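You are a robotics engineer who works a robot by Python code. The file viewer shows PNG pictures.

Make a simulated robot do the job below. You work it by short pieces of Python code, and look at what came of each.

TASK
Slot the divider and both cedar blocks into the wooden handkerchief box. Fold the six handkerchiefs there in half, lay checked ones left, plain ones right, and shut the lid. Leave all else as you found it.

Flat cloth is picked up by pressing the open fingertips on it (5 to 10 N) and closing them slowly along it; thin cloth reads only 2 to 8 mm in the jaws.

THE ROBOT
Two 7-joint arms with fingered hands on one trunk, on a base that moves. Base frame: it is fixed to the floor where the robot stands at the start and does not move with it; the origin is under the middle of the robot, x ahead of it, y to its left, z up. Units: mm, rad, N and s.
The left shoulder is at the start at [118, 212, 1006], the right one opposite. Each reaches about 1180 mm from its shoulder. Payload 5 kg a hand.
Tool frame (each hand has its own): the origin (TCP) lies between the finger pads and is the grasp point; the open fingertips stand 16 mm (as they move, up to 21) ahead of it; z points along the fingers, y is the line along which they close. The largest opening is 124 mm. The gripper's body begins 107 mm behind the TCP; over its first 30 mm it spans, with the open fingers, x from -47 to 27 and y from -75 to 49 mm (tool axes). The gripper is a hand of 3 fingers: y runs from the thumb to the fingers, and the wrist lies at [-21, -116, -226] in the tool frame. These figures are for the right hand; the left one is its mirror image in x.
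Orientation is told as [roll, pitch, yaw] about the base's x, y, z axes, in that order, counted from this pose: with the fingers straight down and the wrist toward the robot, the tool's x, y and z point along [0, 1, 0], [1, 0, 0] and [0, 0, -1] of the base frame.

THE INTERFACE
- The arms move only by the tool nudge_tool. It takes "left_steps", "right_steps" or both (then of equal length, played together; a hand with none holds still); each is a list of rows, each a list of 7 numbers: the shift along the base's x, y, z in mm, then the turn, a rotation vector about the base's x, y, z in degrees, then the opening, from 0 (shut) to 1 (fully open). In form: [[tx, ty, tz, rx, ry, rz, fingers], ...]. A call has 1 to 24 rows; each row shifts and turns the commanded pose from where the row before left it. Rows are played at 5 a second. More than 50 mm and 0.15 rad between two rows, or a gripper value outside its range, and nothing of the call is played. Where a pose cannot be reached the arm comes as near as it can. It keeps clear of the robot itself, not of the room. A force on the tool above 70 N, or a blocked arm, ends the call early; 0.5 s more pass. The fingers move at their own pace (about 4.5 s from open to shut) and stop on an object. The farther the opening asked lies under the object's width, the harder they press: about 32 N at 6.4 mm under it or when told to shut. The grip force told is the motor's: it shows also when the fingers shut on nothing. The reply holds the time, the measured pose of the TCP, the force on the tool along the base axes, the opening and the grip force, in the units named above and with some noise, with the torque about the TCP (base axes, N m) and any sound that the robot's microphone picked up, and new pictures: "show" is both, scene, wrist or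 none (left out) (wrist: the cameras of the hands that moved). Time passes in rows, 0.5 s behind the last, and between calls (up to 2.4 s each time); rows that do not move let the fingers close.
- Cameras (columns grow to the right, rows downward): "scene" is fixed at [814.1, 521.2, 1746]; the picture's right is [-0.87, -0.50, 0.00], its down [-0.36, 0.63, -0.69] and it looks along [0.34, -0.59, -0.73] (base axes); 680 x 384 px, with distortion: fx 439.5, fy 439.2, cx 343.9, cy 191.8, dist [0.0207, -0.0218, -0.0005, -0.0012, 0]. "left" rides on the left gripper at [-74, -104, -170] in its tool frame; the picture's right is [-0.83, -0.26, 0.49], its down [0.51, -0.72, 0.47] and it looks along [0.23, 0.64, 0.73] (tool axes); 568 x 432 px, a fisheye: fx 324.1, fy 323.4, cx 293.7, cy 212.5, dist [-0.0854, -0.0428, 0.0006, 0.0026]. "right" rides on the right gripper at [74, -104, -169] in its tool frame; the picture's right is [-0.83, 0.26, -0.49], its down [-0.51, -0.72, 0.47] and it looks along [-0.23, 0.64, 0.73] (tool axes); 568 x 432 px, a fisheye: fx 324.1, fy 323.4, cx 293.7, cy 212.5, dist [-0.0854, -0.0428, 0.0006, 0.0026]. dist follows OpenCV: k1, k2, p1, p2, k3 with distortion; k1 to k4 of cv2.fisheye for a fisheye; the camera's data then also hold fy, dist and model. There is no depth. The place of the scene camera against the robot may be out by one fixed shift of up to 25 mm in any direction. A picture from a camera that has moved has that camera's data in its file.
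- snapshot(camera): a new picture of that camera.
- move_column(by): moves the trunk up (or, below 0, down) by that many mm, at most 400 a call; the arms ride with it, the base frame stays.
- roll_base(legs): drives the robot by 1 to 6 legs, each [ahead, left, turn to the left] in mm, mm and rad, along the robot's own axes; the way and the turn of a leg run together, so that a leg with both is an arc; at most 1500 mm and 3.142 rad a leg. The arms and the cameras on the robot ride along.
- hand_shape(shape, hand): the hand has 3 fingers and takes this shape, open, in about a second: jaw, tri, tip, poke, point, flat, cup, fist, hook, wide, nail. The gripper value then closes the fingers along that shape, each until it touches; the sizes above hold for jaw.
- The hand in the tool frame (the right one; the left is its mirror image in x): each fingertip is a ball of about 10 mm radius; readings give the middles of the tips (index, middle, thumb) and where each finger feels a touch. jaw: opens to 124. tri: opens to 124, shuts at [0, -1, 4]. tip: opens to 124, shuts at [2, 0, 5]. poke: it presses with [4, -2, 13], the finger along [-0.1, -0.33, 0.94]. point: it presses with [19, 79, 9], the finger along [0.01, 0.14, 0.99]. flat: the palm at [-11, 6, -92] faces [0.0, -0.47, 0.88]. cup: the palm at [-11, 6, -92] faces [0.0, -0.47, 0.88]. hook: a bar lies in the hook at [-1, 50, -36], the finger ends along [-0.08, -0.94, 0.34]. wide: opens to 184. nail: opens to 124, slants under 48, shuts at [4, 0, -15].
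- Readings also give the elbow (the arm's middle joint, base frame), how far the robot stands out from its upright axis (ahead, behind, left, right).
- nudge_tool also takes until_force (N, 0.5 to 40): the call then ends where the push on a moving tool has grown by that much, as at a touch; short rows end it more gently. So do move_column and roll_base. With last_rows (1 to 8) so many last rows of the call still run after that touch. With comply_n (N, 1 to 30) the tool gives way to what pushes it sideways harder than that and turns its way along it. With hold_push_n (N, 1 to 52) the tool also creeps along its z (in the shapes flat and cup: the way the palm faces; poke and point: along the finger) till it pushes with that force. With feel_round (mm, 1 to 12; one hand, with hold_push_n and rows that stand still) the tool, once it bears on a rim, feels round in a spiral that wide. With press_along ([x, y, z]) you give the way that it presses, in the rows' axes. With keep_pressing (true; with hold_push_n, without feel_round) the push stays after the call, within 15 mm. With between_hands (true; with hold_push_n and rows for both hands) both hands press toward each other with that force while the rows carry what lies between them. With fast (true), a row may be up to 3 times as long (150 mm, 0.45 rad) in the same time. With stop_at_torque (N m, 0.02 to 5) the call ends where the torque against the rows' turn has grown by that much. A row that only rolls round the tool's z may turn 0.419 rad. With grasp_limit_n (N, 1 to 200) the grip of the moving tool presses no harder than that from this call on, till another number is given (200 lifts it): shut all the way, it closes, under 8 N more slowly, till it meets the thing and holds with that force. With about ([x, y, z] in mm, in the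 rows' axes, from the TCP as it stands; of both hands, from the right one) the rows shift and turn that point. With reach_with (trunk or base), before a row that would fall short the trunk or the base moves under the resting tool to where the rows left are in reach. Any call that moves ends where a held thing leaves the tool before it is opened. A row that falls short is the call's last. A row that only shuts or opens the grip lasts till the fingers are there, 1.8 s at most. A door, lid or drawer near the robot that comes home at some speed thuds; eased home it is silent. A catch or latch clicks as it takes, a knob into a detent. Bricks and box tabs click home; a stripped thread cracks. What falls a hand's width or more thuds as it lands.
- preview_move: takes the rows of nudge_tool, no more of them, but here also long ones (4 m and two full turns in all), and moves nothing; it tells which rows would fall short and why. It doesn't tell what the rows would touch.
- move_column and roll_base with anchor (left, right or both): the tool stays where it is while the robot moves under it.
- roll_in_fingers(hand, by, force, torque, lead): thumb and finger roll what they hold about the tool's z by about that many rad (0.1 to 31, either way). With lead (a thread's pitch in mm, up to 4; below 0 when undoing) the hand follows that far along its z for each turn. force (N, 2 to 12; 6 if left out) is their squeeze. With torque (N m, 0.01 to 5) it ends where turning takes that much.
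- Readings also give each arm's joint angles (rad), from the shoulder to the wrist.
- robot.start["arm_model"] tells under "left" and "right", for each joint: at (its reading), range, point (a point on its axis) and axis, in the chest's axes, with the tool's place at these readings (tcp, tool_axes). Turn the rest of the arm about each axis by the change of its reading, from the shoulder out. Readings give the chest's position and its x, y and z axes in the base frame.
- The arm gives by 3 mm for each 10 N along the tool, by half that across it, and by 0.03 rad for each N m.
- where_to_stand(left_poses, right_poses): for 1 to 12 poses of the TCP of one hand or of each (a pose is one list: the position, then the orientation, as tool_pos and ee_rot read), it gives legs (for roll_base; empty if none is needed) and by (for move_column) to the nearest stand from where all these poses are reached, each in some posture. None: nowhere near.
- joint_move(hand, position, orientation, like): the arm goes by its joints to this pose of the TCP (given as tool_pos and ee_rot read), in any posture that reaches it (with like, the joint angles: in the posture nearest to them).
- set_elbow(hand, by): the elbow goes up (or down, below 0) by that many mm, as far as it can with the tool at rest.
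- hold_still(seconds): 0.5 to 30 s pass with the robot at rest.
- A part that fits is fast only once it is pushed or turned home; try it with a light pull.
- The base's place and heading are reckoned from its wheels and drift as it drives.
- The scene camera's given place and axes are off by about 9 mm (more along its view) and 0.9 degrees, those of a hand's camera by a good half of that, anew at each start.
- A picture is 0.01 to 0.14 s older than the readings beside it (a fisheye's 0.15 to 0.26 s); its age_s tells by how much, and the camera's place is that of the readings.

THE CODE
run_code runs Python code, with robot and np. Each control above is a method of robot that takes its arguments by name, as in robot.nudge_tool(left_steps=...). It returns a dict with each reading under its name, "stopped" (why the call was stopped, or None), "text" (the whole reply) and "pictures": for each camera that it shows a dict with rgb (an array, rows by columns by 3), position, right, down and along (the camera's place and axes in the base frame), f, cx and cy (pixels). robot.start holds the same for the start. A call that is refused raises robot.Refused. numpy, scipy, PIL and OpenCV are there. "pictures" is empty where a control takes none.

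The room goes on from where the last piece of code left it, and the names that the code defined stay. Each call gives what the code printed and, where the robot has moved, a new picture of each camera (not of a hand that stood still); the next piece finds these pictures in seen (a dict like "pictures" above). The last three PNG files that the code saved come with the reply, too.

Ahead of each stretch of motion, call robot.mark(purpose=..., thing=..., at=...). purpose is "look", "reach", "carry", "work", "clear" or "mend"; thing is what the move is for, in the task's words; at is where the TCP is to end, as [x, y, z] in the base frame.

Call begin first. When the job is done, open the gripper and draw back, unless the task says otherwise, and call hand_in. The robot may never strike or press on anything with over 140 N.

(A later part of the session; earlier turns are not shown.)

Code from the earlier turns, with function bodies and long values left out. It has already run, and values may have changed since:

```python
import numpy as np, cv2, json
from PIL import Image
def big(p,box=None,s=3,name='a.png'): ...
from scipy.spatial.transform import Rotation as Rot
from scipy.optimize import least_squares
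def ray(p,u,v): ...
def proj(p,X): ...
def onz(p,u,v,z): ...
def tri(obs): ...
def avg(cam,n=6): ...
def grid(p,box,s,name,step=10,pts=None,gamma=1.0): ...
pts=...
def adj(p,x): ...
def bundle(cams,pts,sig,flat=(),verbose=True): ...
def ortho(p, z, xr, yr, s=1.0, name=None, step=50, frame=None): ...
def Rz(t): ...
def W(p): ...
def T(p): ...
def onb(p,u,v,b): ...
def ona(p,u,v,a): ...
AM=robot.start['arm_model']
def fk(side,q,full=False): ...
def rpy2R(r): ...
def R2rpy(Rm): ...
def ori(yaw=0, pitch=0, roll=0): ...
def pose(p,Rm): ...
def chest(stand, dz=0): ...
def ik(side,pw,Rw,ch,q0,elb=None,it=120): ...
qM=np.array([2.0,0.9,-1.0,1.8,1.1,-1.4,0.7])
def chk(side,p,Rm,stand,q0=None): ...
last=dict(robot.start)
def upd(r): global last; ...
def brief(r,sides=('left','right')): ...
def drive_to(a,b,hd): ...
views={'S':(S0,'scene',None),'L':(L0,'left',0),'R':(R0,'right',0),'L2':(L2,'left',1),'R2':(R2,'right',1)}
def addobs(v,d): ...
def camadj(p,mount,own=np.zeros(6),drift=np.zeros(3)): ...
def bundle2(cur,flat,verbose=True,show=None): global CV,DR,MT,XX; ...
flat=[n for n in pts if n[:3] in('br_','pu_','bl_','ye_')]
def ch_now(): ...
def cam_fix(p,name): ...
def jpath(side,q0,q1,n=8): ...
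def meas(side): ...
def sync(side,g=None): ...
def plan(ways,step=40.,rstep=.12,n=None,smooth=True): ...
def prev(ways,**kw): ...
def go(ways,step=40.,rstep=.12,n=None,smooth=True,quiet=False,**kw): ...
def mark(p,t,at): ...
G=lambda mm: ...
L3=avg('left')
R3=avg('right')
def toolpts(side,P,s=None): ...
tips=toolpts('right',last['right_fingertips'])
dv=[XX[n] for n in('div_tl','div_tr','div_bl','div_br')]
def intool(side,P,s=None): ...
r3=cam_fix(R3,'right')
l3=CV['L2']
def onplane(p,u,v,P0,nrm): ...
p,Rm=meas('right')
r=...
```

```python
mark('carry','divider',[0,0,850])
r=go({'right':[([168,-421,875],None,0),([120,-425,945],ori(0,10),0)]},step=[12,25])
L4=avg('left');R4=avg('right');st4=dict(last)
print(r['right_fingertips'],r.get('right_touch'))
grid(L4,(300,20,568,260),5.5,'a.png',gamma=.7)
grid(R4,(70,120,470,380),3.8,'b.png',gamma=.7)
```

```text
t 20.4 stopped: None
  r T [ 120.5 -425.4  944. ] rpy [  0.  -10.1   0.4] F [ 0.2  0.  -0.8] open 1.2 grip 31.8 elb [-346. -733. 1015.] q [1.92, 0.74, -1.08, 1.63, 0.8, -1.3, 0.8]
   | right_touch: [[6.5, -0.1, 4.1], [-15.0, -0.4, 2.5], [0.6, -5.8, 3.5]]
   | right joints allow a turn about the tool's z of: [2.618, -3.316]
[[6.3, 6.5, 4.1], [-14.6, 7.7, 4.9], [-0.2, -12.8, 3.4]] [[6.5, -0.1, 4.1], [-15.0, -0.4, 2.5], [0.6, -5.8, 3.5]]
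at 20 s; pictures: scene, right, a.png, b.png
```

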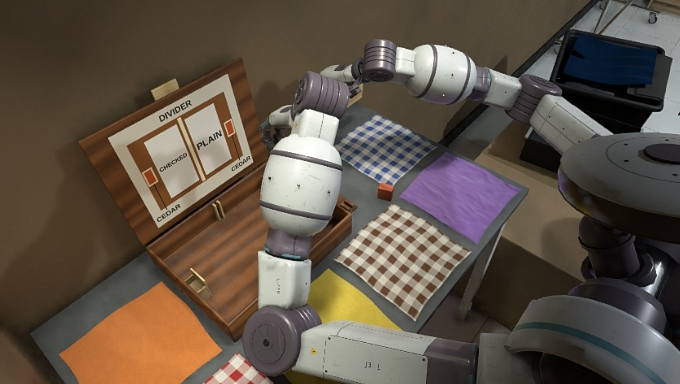

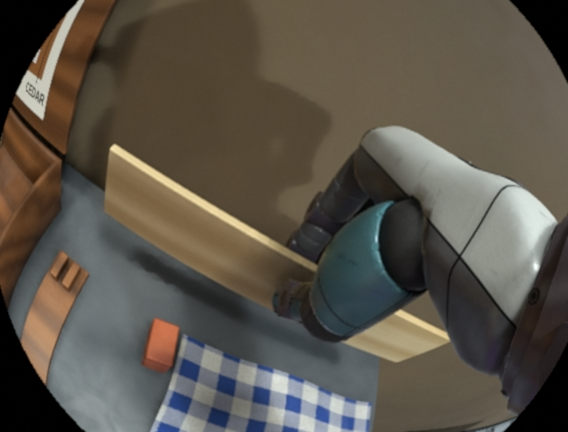

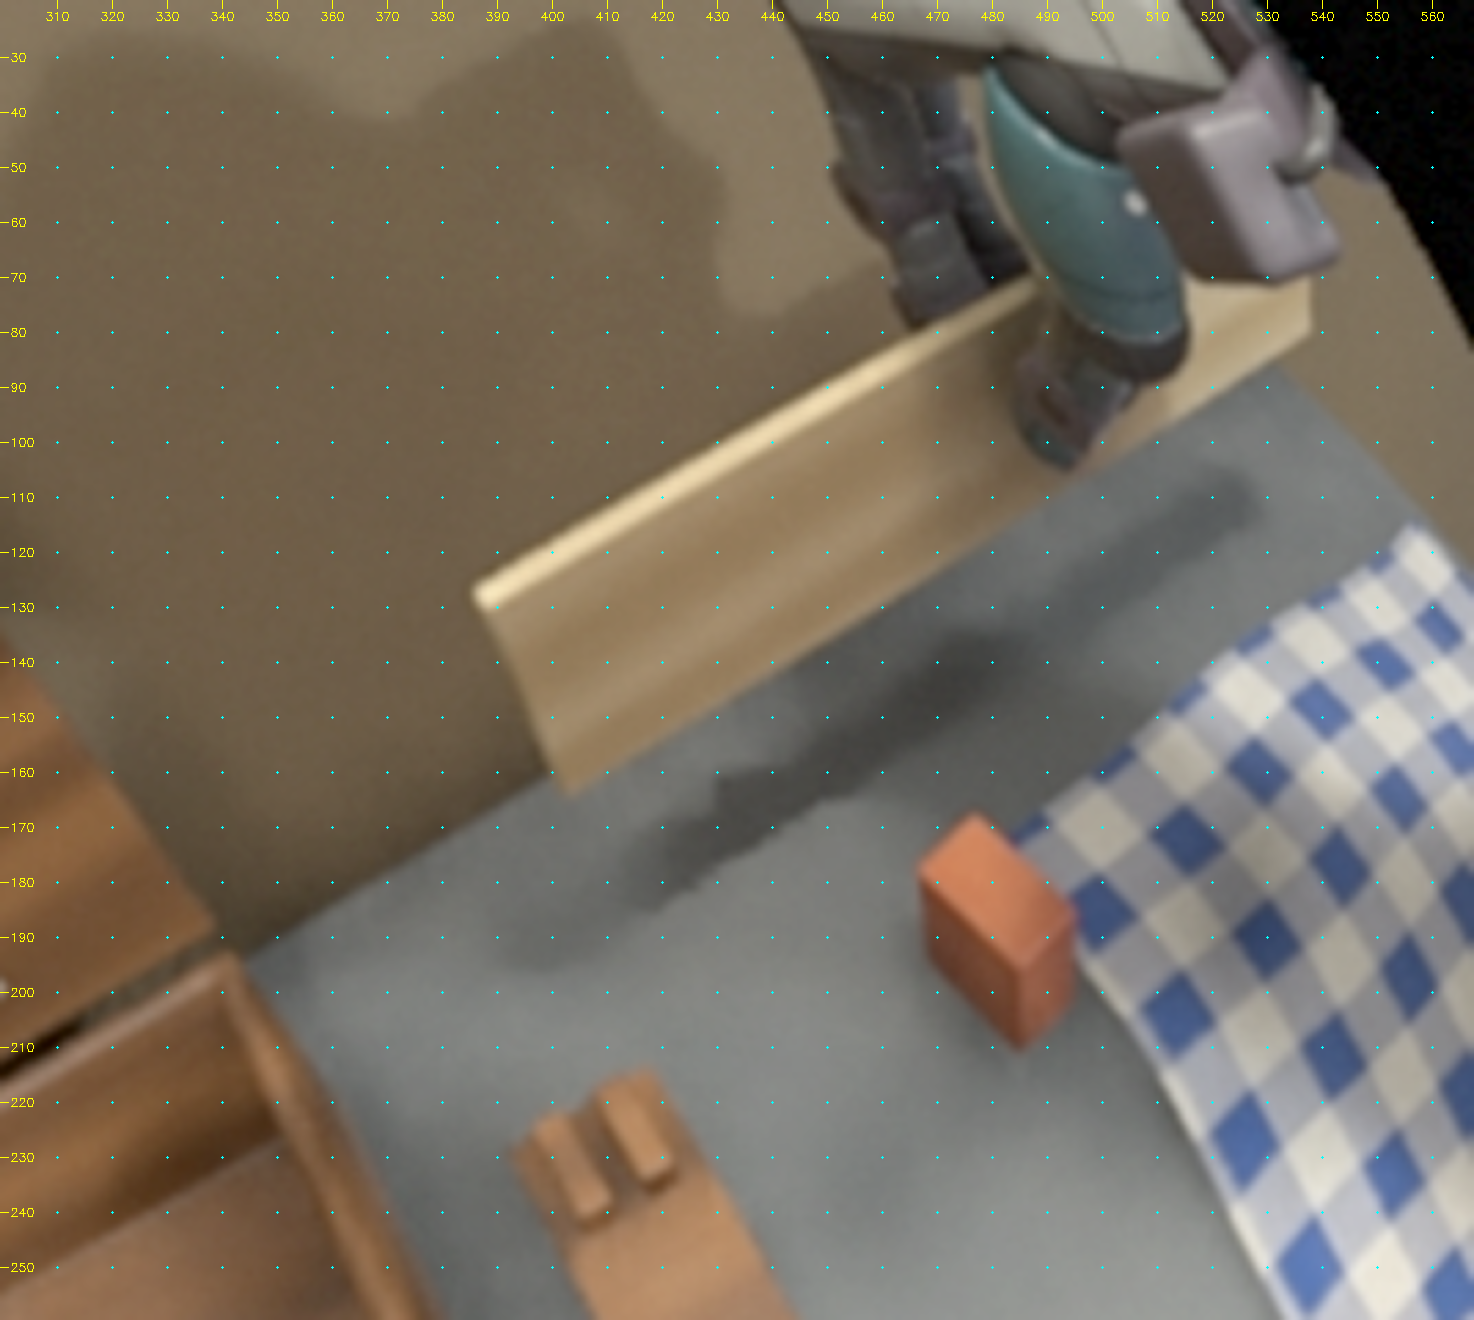

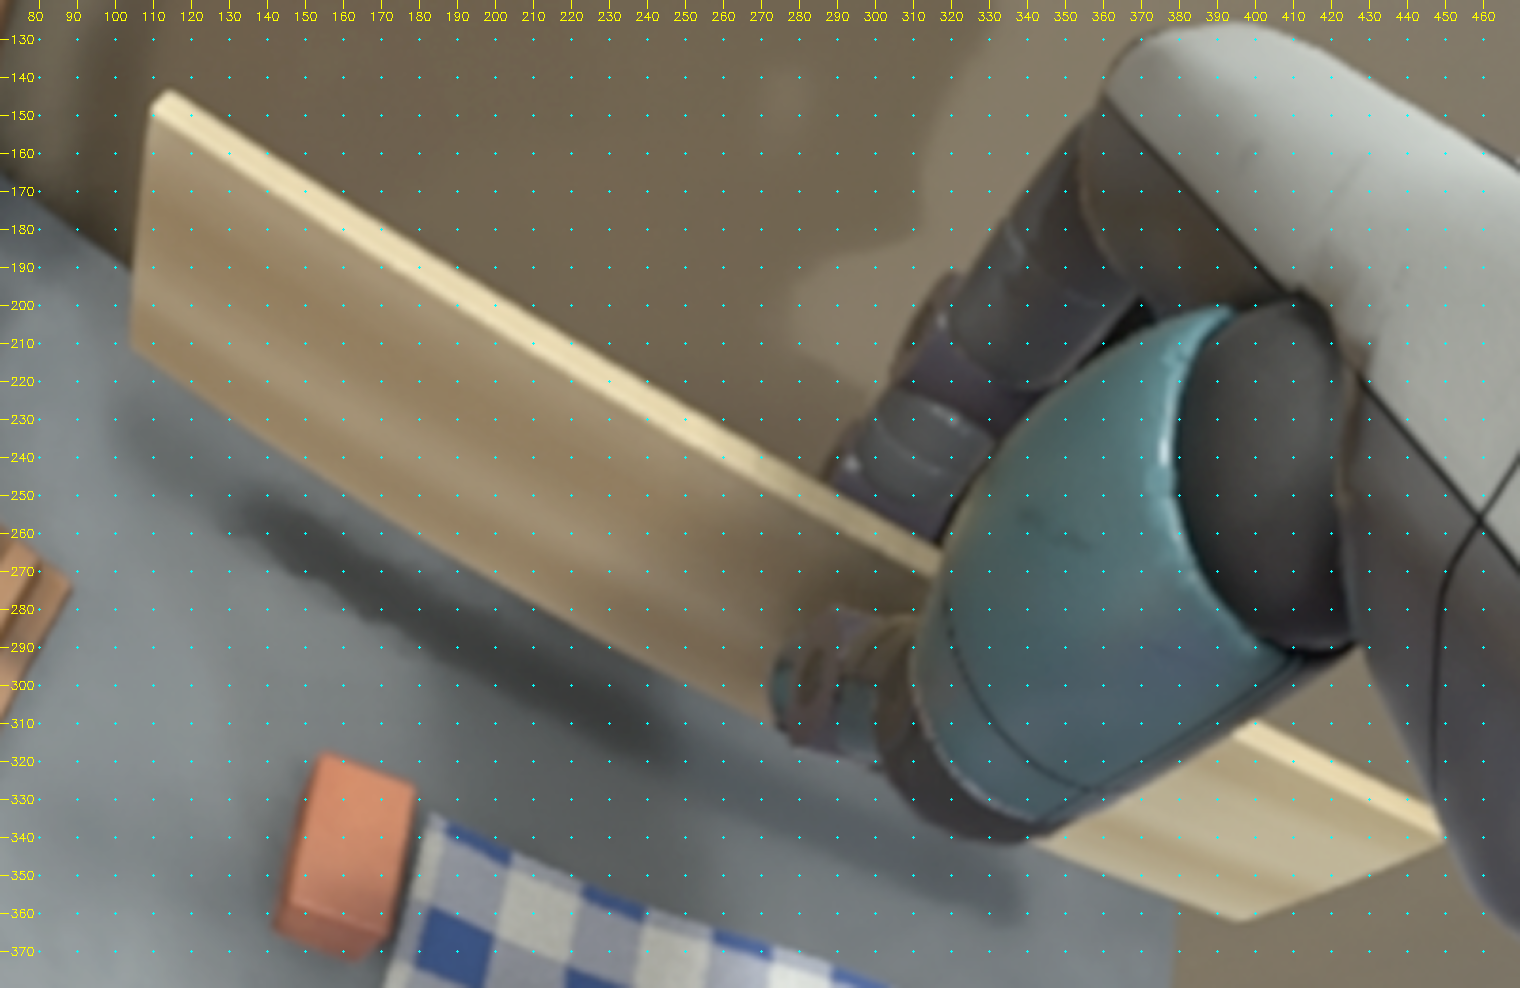

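```python
r4=cam_fix(R4,'right');l4=CV['L2']
obsD=[(r4,(1,1,-1),(114.2,143.2),1),(r4,(1,-1,-1),(109.2,148.3),1),(r4,(1,-1,1),(103.7,211.5),1),(r4,(-1,-1,1),(396,362.3),1),(r4,(-1,-1,-1),(450,341),.5),
      (l4,(1,1,-1),(385.3,127),.5),(l4,(1,-1,-1),(387.5,131),.5),(l4,(1,-1,1),(402.8,164.3),.5),(l4,(-1,-1,1),(538,79.7),.5)]
def fitdiv(obsD,s,x0=None):
    def res(x):
        Rm=Rot.from_rotvec(x[3:6]).as_matrix();r=[]
        for c,sg,uv,w in obsD:
            r+=list(w*(proj(c,toolpts('right',x[:3]+Rm@(np.array(sg)*x[6:9]/2),s))[0]-uv))
        r+=[(x[6]-287.5)/1.5,(x[7]-6)/.5,(x[8]-68)/1.]
        return np.array(r)
    f=least_squares(res,np.r_[0,-3,10,0,0,0,287,6,68.]);print(f.x[:3],np.degrees(f.x[3:6]),f.x[6:],f.fun.round(1));return f.x
xd=fitdiv(obsD,st4)
xd2=fitdiv(obsD[:5],st4)
for n,uv in dict(bA_fl=(154,317.3),bA_fr=(179.3,326.3),bA_nl=(145.7,357.5),bA_nr=(172,366.5)).items(): print(n,T(onz(r4,*uv,836)),T(XX[n]))
```

```text
[ 1.4 -2.4 13.6] [ 5.3 -1.   0.9] [287.5   5.9  67.9] [ 0.3 -0.  -0.2  0.3 -0.1 -0.3 -0.3  0.1  0.7 -0.2 -0.1  0.1  0.2 -0.1
 -0.2  0.4 -0.2  0.  -0.  -0.2 -0.1]
[ 1.8 -2.2 14.1] [ 5.5 -1.2  1.1] [287.6   5.9  67.9] [ 0.3 -0.  -0.2  0.3 -0.1 -0.2 -0.3  0.2  0.7 -0.3  0.1 -0.1 -0.1]
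bA_fl [  93.9 -354.4  836. ] [  94.5 -355.6  835.8]
bA_fr [  98.5 -377.5  836. ] [  98.  -378.7  836.8]
bA_nl [  55.3 -361.4  836. ] [  55.5 -361.8  836.3]
bA_nr [  59.7 -384.2  836. ] [  59.4 -384.1  836. ]
at 20 s; pictures: none, as the robot has not moved
```

```python
print('corner',ona(CV['L'],47,47,213),ona(CV['L'],100,105,213),ona(CV['L'],135,135,213),'scene',ona(CV['S'],0,324,213),ona(CV['S'],20,336,213))
def swivels(side,p,Rm,ch,q0=None,verbose=True):
    q,e,Pj=ik(side,W(p),Rm,ch,qM if q0 is None else q0)
    if e>3: 
        if verbose: print('no ik',round(e))
        return []
    rg=np.array(AM[side]['range']);out=[(q,Pj)]
    for sg in(1,-1):
        qq=q.copy();pn=None;lst=[]
        for k in range(40):
            tcp,ax,Pc,Aj=fk(side,qq,True);J=np.vstack([np.cross(Aj,tcp-Pc).T/300,Aj.T]);nv=np.linalg.svd(J)[2][-1]
            if pn is None: nv=nv*np.sign(nv[2])*sg
            elif nv@pn<0: nv=-nv
            pn=nv;qn=qq+.2*nv
            if (qn<rg[:,0]+.03).any() or (qn>rg[:,1]-.03).any(): break
            qq,e,Pj2=ik(side,W(p),Rm,ch,qn)
            if e>3: break
            lst.append((qq,Pj2))
        out=out+lst if sg==1 else lst[::-1]+out
    if verbose:
        print(side,p)
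        for q,Pj in out[::2]: print('   ',q.round(2).tolist(),'elb',Pj[3].round())
    return out
_=swivels('left',[-260,90,945],ori(0),ch_now())
_=swivels('left',[-150,130,960],ori(-20,10),ch_now())
_=swivels('left',[0,177,860],ori(0),ch_now())
_=swivels('right',[0,177,860],ori(0,15),ch_now())
```

```text
corner [ 213.   484.5 1377.5] [213.  505.  982.5] [213.  505.2 797.5] scene [213.  504.7 870.1] [213.  499.4 803.9]
left [-260, 90, 945]
    [2.91, 1.47, -2.1, 2.47, 1.21, -1.28, 1.04] elb [-650.  458. 1136.]
    [2.63, 1.48, -1.81, 2.47, 1.21, -1.31, 1.03] elb [-647.  458. 1123.]
    [2.36, 1.48, -1.52, 2.47, 1.2, -1.34, 1.02] elb [-645.  458. 1112.]
    [2.08, 1.48, -1.24, 2.47, 1.2, -1.36, 1.01] elb [-643.  458. 1101.]
    [1.81, 1.46, -0.95, 2.47, 1.19, -1.39, 1.0] elb [-639.  457. 1087.]
    [1.54, 1.43, -0.66, 2.47, 1.18, -1.44, 0.98] elb [-634.  456. 1066.]
    [1.29, 1.35, -0.38, 2.47, 1.16, -1.52, 0.95] elb [-624.  449. 1027.]
    [1.13, 1.18, -0.15, 2.47, 1.11, -1.7, 0.87] elb [-599.  426.  952.]
    [1.1, 0.94, -0.0, 2.47, 1.02, -1.92, 0.74] elb [-560.  372.  863.]
left [-150, 130, 960]
    [2.81, 1.47, -2.07, 2.19, 1.36, -0.87, 0.46] elb [-647.  458. 1130.]
    [2.54, 1.48, -1.78, 2.19, 1.35, -0.9, 0.45] elb [-646.  458. 1117.]
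    [2.26, 1.48, -1.49, 2.19, 1.34, -0.93, 0.44] elb [-644.  458. 1106.]
    [1.99, 1.48, -1.2, 2.19, 1.33, -0.95, 0.44] elb [-642.  458. 1094.]
    [1.72, 1.46, -0.91, 2.19, 1.33, -0.99, 0.43] elb [-640.  457. 1080.]
    [1.45, 1.43, -0.62, 2.19, 1.31, -1.04, 0.41] elb [-635.  455. 1058.]
    [1.22, 1.34, -0.33, 2.19, 1.28, -1.14, 0.38] elb [-625.  448. 1017.]
    [1.09, 1.16, -0.1, 2.19, 1.22, -1.33, 0.31] elb [-601.  422.  940.]
    [1.08, 0.92, 0.05, 2.19, 1.12, -1.56, 0.21] elb [-560.  367.  855.]
    [1.12, 0.68, 0.17, 2.19, 0.99, -1.79, 0.08] elb [-512.  291.  791.]
left [0, 177, 860]
    [2.79, 1.05, -2.39, 1.77, 1.31, -0.73, 0.84] elb [-492.  389. 1221.]
    [2.58, 1.13, -2.1, 1.77, 1.25, -0.86, 0.78] elb [-499.  405. 1169.]
    [2.35, 1.17, -1.8, 1.77, 1.2, -0.96, 0.74] elb [-502.  412. 1124.]
    [2.11, 1.17, -1.5, 1.77, 1.15, -1.05, 0.69] elb [-503.  413. 1083.]
    [1.88, 1.15, -1.2, 1.77, 1.09, -1.15, 0.64] elb [-503.  409. 1041.]
    [1.66, 1.1, -0.9, 1.77, 1.03, -1.25, 0.58] elb [-500.  399.  993.]
    [1.47, 1.0, -0.61, 1.77, 0.94, -1.37, 0.49] elb [-493.  376.  936.]
    [1.34, 0.84, -0.35, 1.77, 0.82, -1.51, 0.38] elb [-480.  335.  873.]
    [1.28, 0.65, -0.13, 1.77, 0.66, -1.66, 0.22] elb [-459.  273.  816.]
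    [1.27, 0.45, 0.05, 1.77, 0.47, -1.77, 0.03] elb [-433.  197.  776.]
    [1.3, 0.26, 0.22, 1.77, 0.26, -1.85, -0.17] elb [-404.  116.  759.]
    [1.35, 0.07, 0.39, 1.77, 0.04, -1.88, -0.39] elb [-375.   35.  766.]
    [1.44, -0.1, 0.56, 1.77, -0.18, -1.86, -0.6] elb [-348.  -40.  793.]
    [1.56, -0.25, 0.75, 1.77, -0.38, -1.81, -0.8] elb [-323. -106.  840.]
right [0, 177, 860]
    [2.48, -0.35, -2.06, 1.17, 1.09, -1.16, 1.77] elb [-291. -241. 1204.]
    [2.31, -0.29, -1.85, 1.17, 0.87, -1.31, 1.67] elb [-270. -266. 1143.]
    [2.15, -0.26, -1.63, 1.17, 0.64, -1.43, 1.54] elb [-264. -276. 1075.]
    [1.98, -0.27, -1.41, 1.17, 0.4, -1.52, 1.39] elb [-273. -273. 1008.]
    [1.82, -0.31, -1.21, 1.17, 0.16, -1.56, 1.22] elb [-297. -257.  948.]
at 20 s; pictures: none, as the robot has not moved
```

```python
cd=(xd[:3]+xd2[:3])/2;Rd=Rot.from_rotvec((xd[3:6]+xd2[3:6])/2).as_matrix()
def divpose(c,yaw=90):
    Rm=ori(yaw)@Rd.T;return T(W(c)-Rm@cd),Rm
print({n:T(XX[n]) for n in('rib_fl','rib_fr','rib_bl','rib_br','box_frt','box_brt','box_blt')})
w1=divpose([20,-350,945],25);w2=divpose([-8,-170,945],68);w3=divpose([1.5,0,921],90)
ways={'right':[(*w1,0),(*w2,0),(*w3,0)],'left':[([-40,-40,1015],ori(-8,2),G(56)),([-65,100,1005],ori(-20,4),G(56)),([-70,150,1000],ori(-25,5),G(56))]}
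sync('left')
prev(ways,step=30)
```

```text
{'rib_fl': array([-139.5,    7.9,  868. ]), 'rib_fr': array([-139.4,   -5.7,  867.7]), 'rib_bl': array([144.1,   9.6, 867.9]), 'rib_br': array([144.9,  -5.3, 866.8]), 'box_frt': array([-152.8, -197.4,  870.8]), 'box_brt': array([ 154.7, -197.8,  870. ]), 'box_blt': array([150.6, 200.7, 871. ])}
18 rows; every row is in reach
left fingertips at the last pose, as now bent (base frame): [[1339.0, 181.0, 1003.0], [1355.0, 201.0, 1002.0], [1229.0, 272.0, 992.0]]
right fingertips at the last pose, as now bent (base frame): [[1327.0, 78.0, 931.0], [1348.0, 74.0, 931.0], [1330.0, 57.0, 930.0]]
at 20 s; pictures: scene
```

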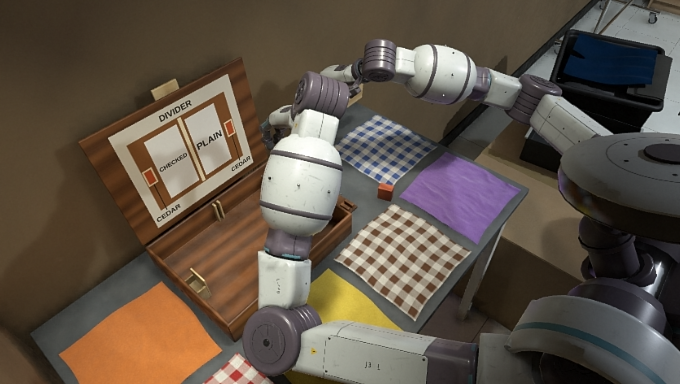

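```python
r=go(ways,step=30)
L5=avg('left');R5=avg('right');S5=avg('scene');st5=dict(last)
```

```text
t 24.7 stopped: None
  r T [  3.5   0.8 934.5] rpy [ 1.2 -5.6 90.9] F [ 0.4  0.3 -0.9] open 0.2 grip 32.5 elb [-242. -458. 1017.] q [1.99, 0.11, -1.08, 1.16, 1.63, -1.31, -0.62]
  l T [ -70.1  149.6 1000.2] rpy [  0.2  -5.2 -25. ] F [ 0.2 -0.1  0. ] open 55.9 grip 0.0 elb [-513.  399.  974.] q [1.52, 1.08, -0.43, 1.89, 1.32, -1.43, 0.12]
   | right_touch: [[7.6, 0.8, 4.2], [-15.6, 1.0, 4.4], [0.1, -5.5, 3.7]]
   | left joints allow a turn about the tool's z of: [2.967, -2.793]
   | right joints allow a turn about the tool's z of: [3.316, -1.047]
at 25 s; pictures: scene, right, left
```

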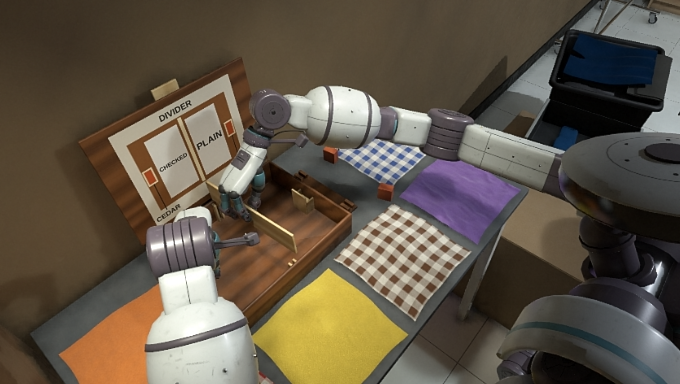

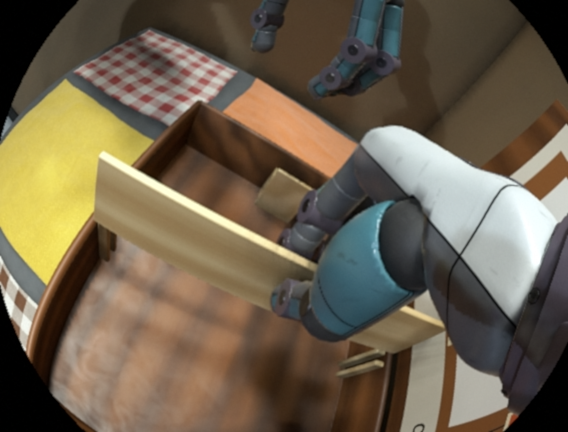

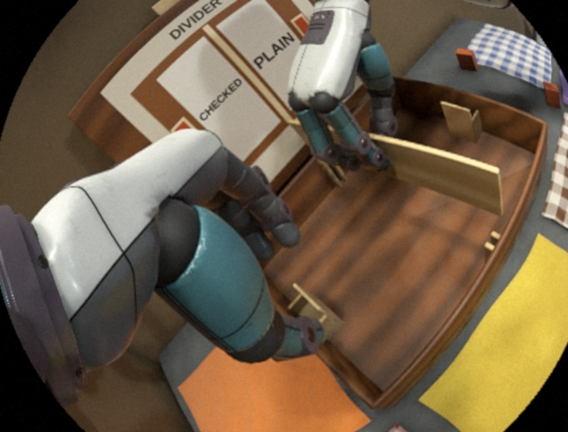

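```python
def multi(items,name):
    ims=[]
    for p,box,s,kw in items:
        grid(p,box,s,'/tmp/_t.png',**kw);ims.append(np.array(Image.open('/tmp/_t.png')))
    H=max(i.shape[0] for i in ims)
    Image.fromarray(np.hstack([np.pad(i,((0,H-i.shape[0]),(0,6),(0,0))) for i in ims])).save(name)
g=dict(gamma=.65)
multi([(R5,(70,140,150,275),8,g),(R5,(330,295,455,400),7,g)],'a.png')
multi([(L5,(455,150,535,275),8,g),(L5,(280,105,370,195),9,g)],'b.png')
multi([(S5,(265,220,315,280),14,g),(S5,(195,170,245,230),14,g)],'c.png')
```

```text
at 25 s; pictures: b.png, _t.png, c.png
```

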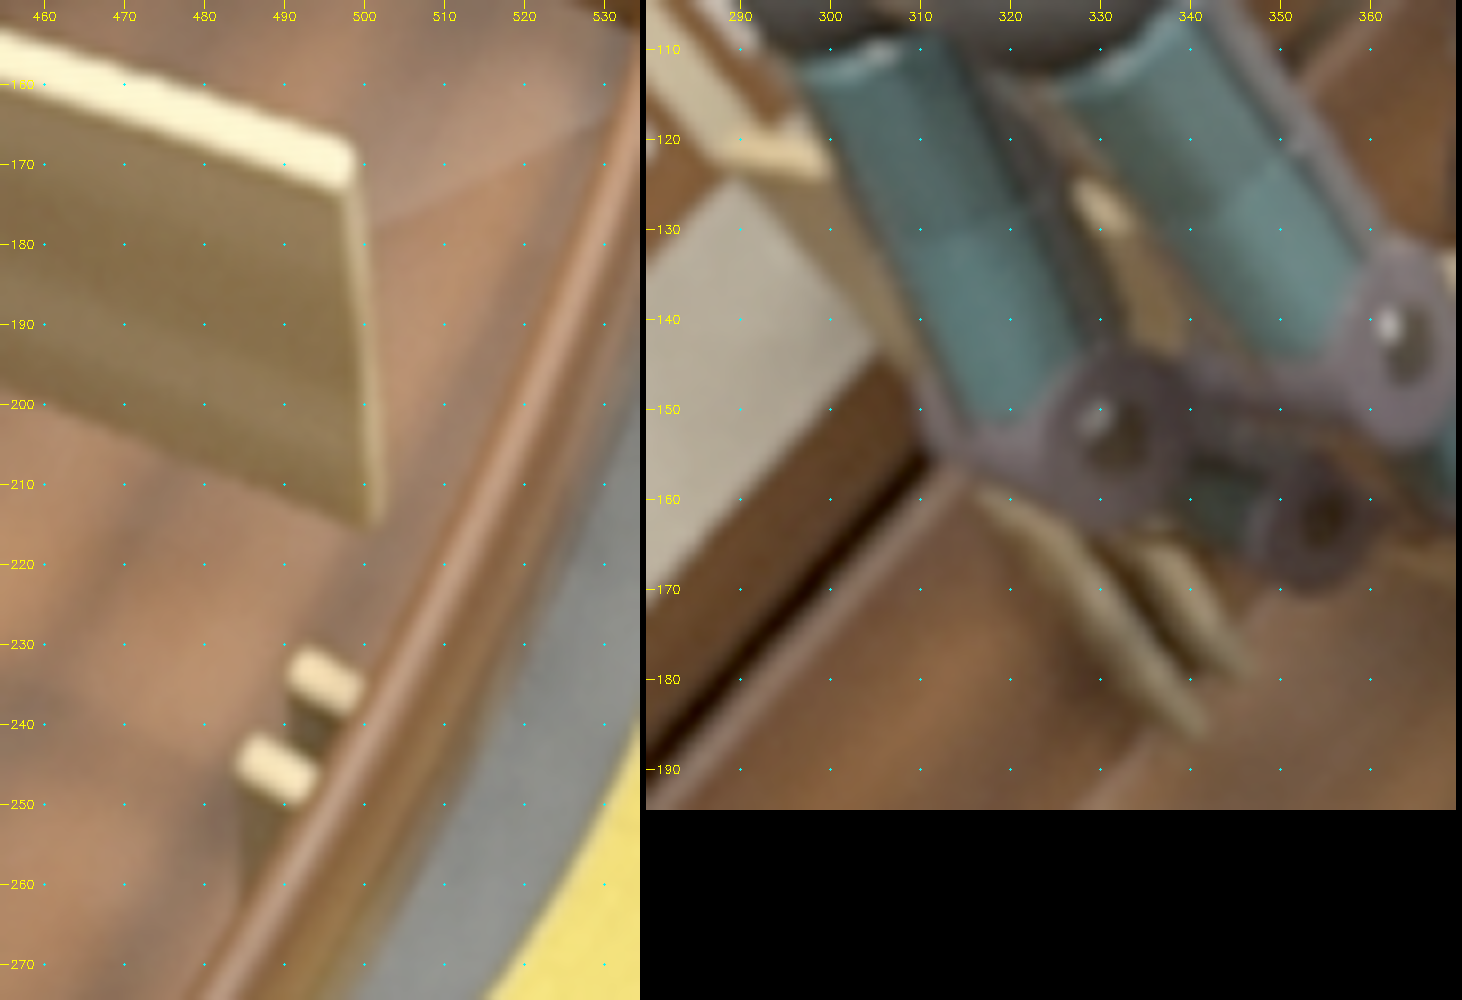

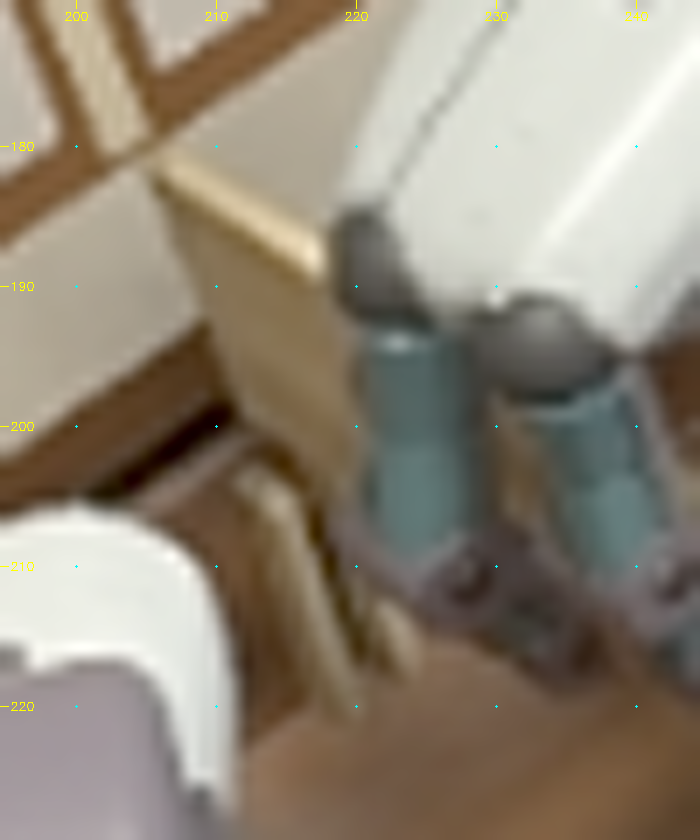

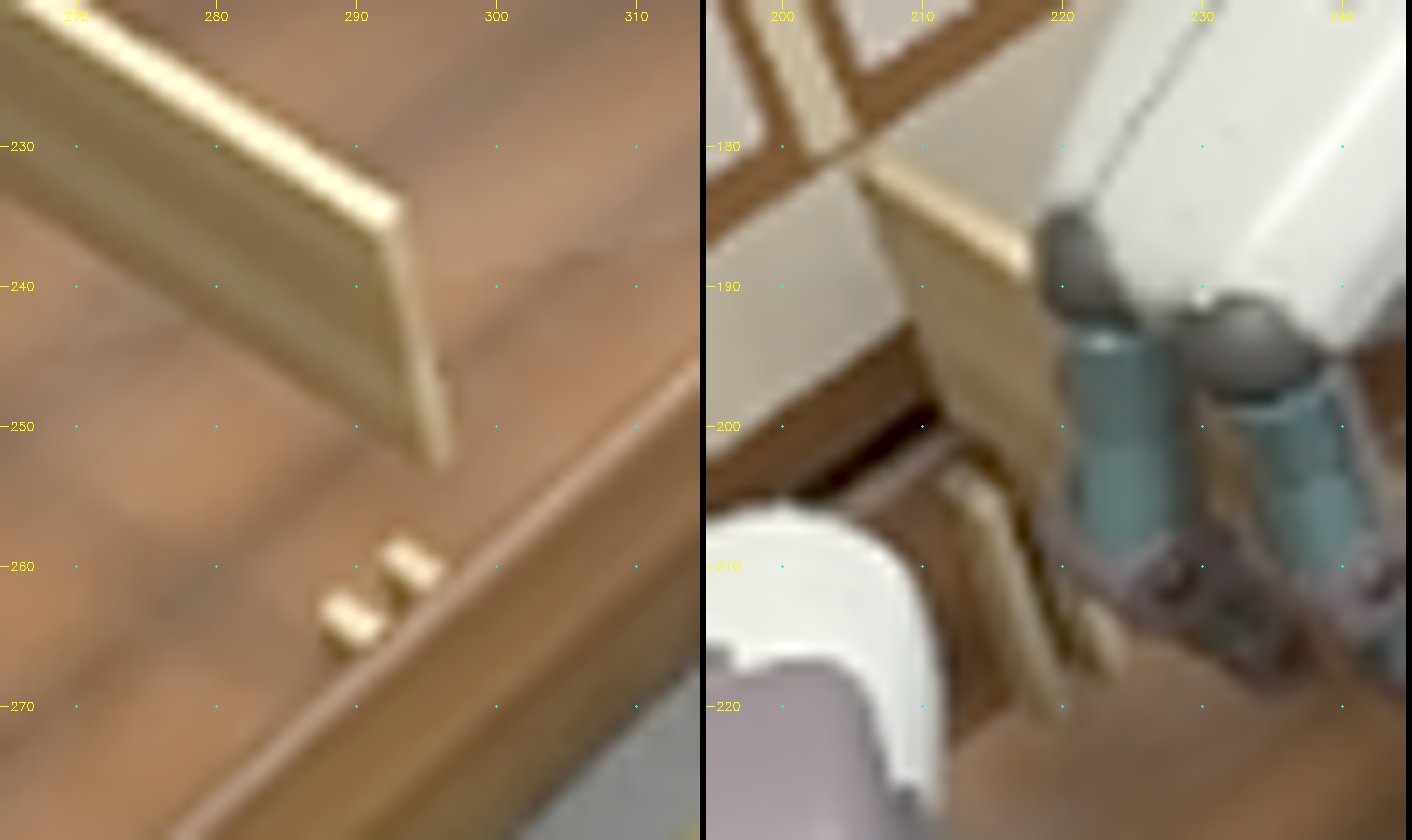

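```python
def grid(p,box,s,name=None,step=10,pts=None,gamma=1.0,lines=None):
    x0,y0,x1,y1=box
    im=p['rgb'][y0:y1,x0:x1]
    if gamma!=1: im=(255*(im/255.)**gamma).astype(np.uint8)
    im=cv2.resize(np.ascontiguousarray(im),None,fx=s,fy=s,interpolation=cv2.INTER_CUBIC)
    f=lambda u,v:(int(round((u-x0+.5)*s-.5)),int(round((v-y0+.5)*s-.5)))
    for u in range((x0//step+1)*step,x1,step):
        a=f(u,y0)[0]; cv2.line(im,(a,0),(a,8),(255,255,0),1); cv2.putText(im,str(u),(a-12,20),0,.4,(255,255,0),1)
        for v in range((y0//step+1)*step,y1,step): cv2.circle(im,f(u,v),1,(0,255,255),-1)
    for v in range((y0//step+1)*step,y1,step):
        a=f(x0,v)[1]; cv2.line(im,(0,a),(8,a),(255,255,0),1); cv2.putText(im,str(v),(10,a+4),0,.4,(255,255,0),1)
    if pts is not None:
        for u,v in pts: cv2.drawMarker(im,f(u,v),(0,255,0),cv2.MARKER_CROSS,9,1)
    if lines is not None:
        for ln in lines: cv2.polylines(im,[np.array([f(*q) for q in ln],np.int32)],False,(0,255,0),1,cv2.LINE_AA)
    if name: Image.fromarray(im).save(name)
    return im
def multi(items,name):
    ims=[grid(p,box,s,None,**kw) for p,box,s,kw in items];H=max(i.shape[0] for i in ims)
    Image.fromarray(np.hstack([np.pad(i,((0,H-i.shape[0]),(0,6),(0,0))) for i in ims])).save(name)
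multi([(R5,(70,140,150,275),8,g),(R5,(330,295,455,400),7,g)],'a.png')
grid(R5,(0,10,380,400),3.5,'b.png',step=20,gamma=.7)
grid(L5,(270,10,568,432),3.5,'c.png',step=20,gamma=.7)
```

```text
at 25 s; pictures: a.png, b.png, c.png
```

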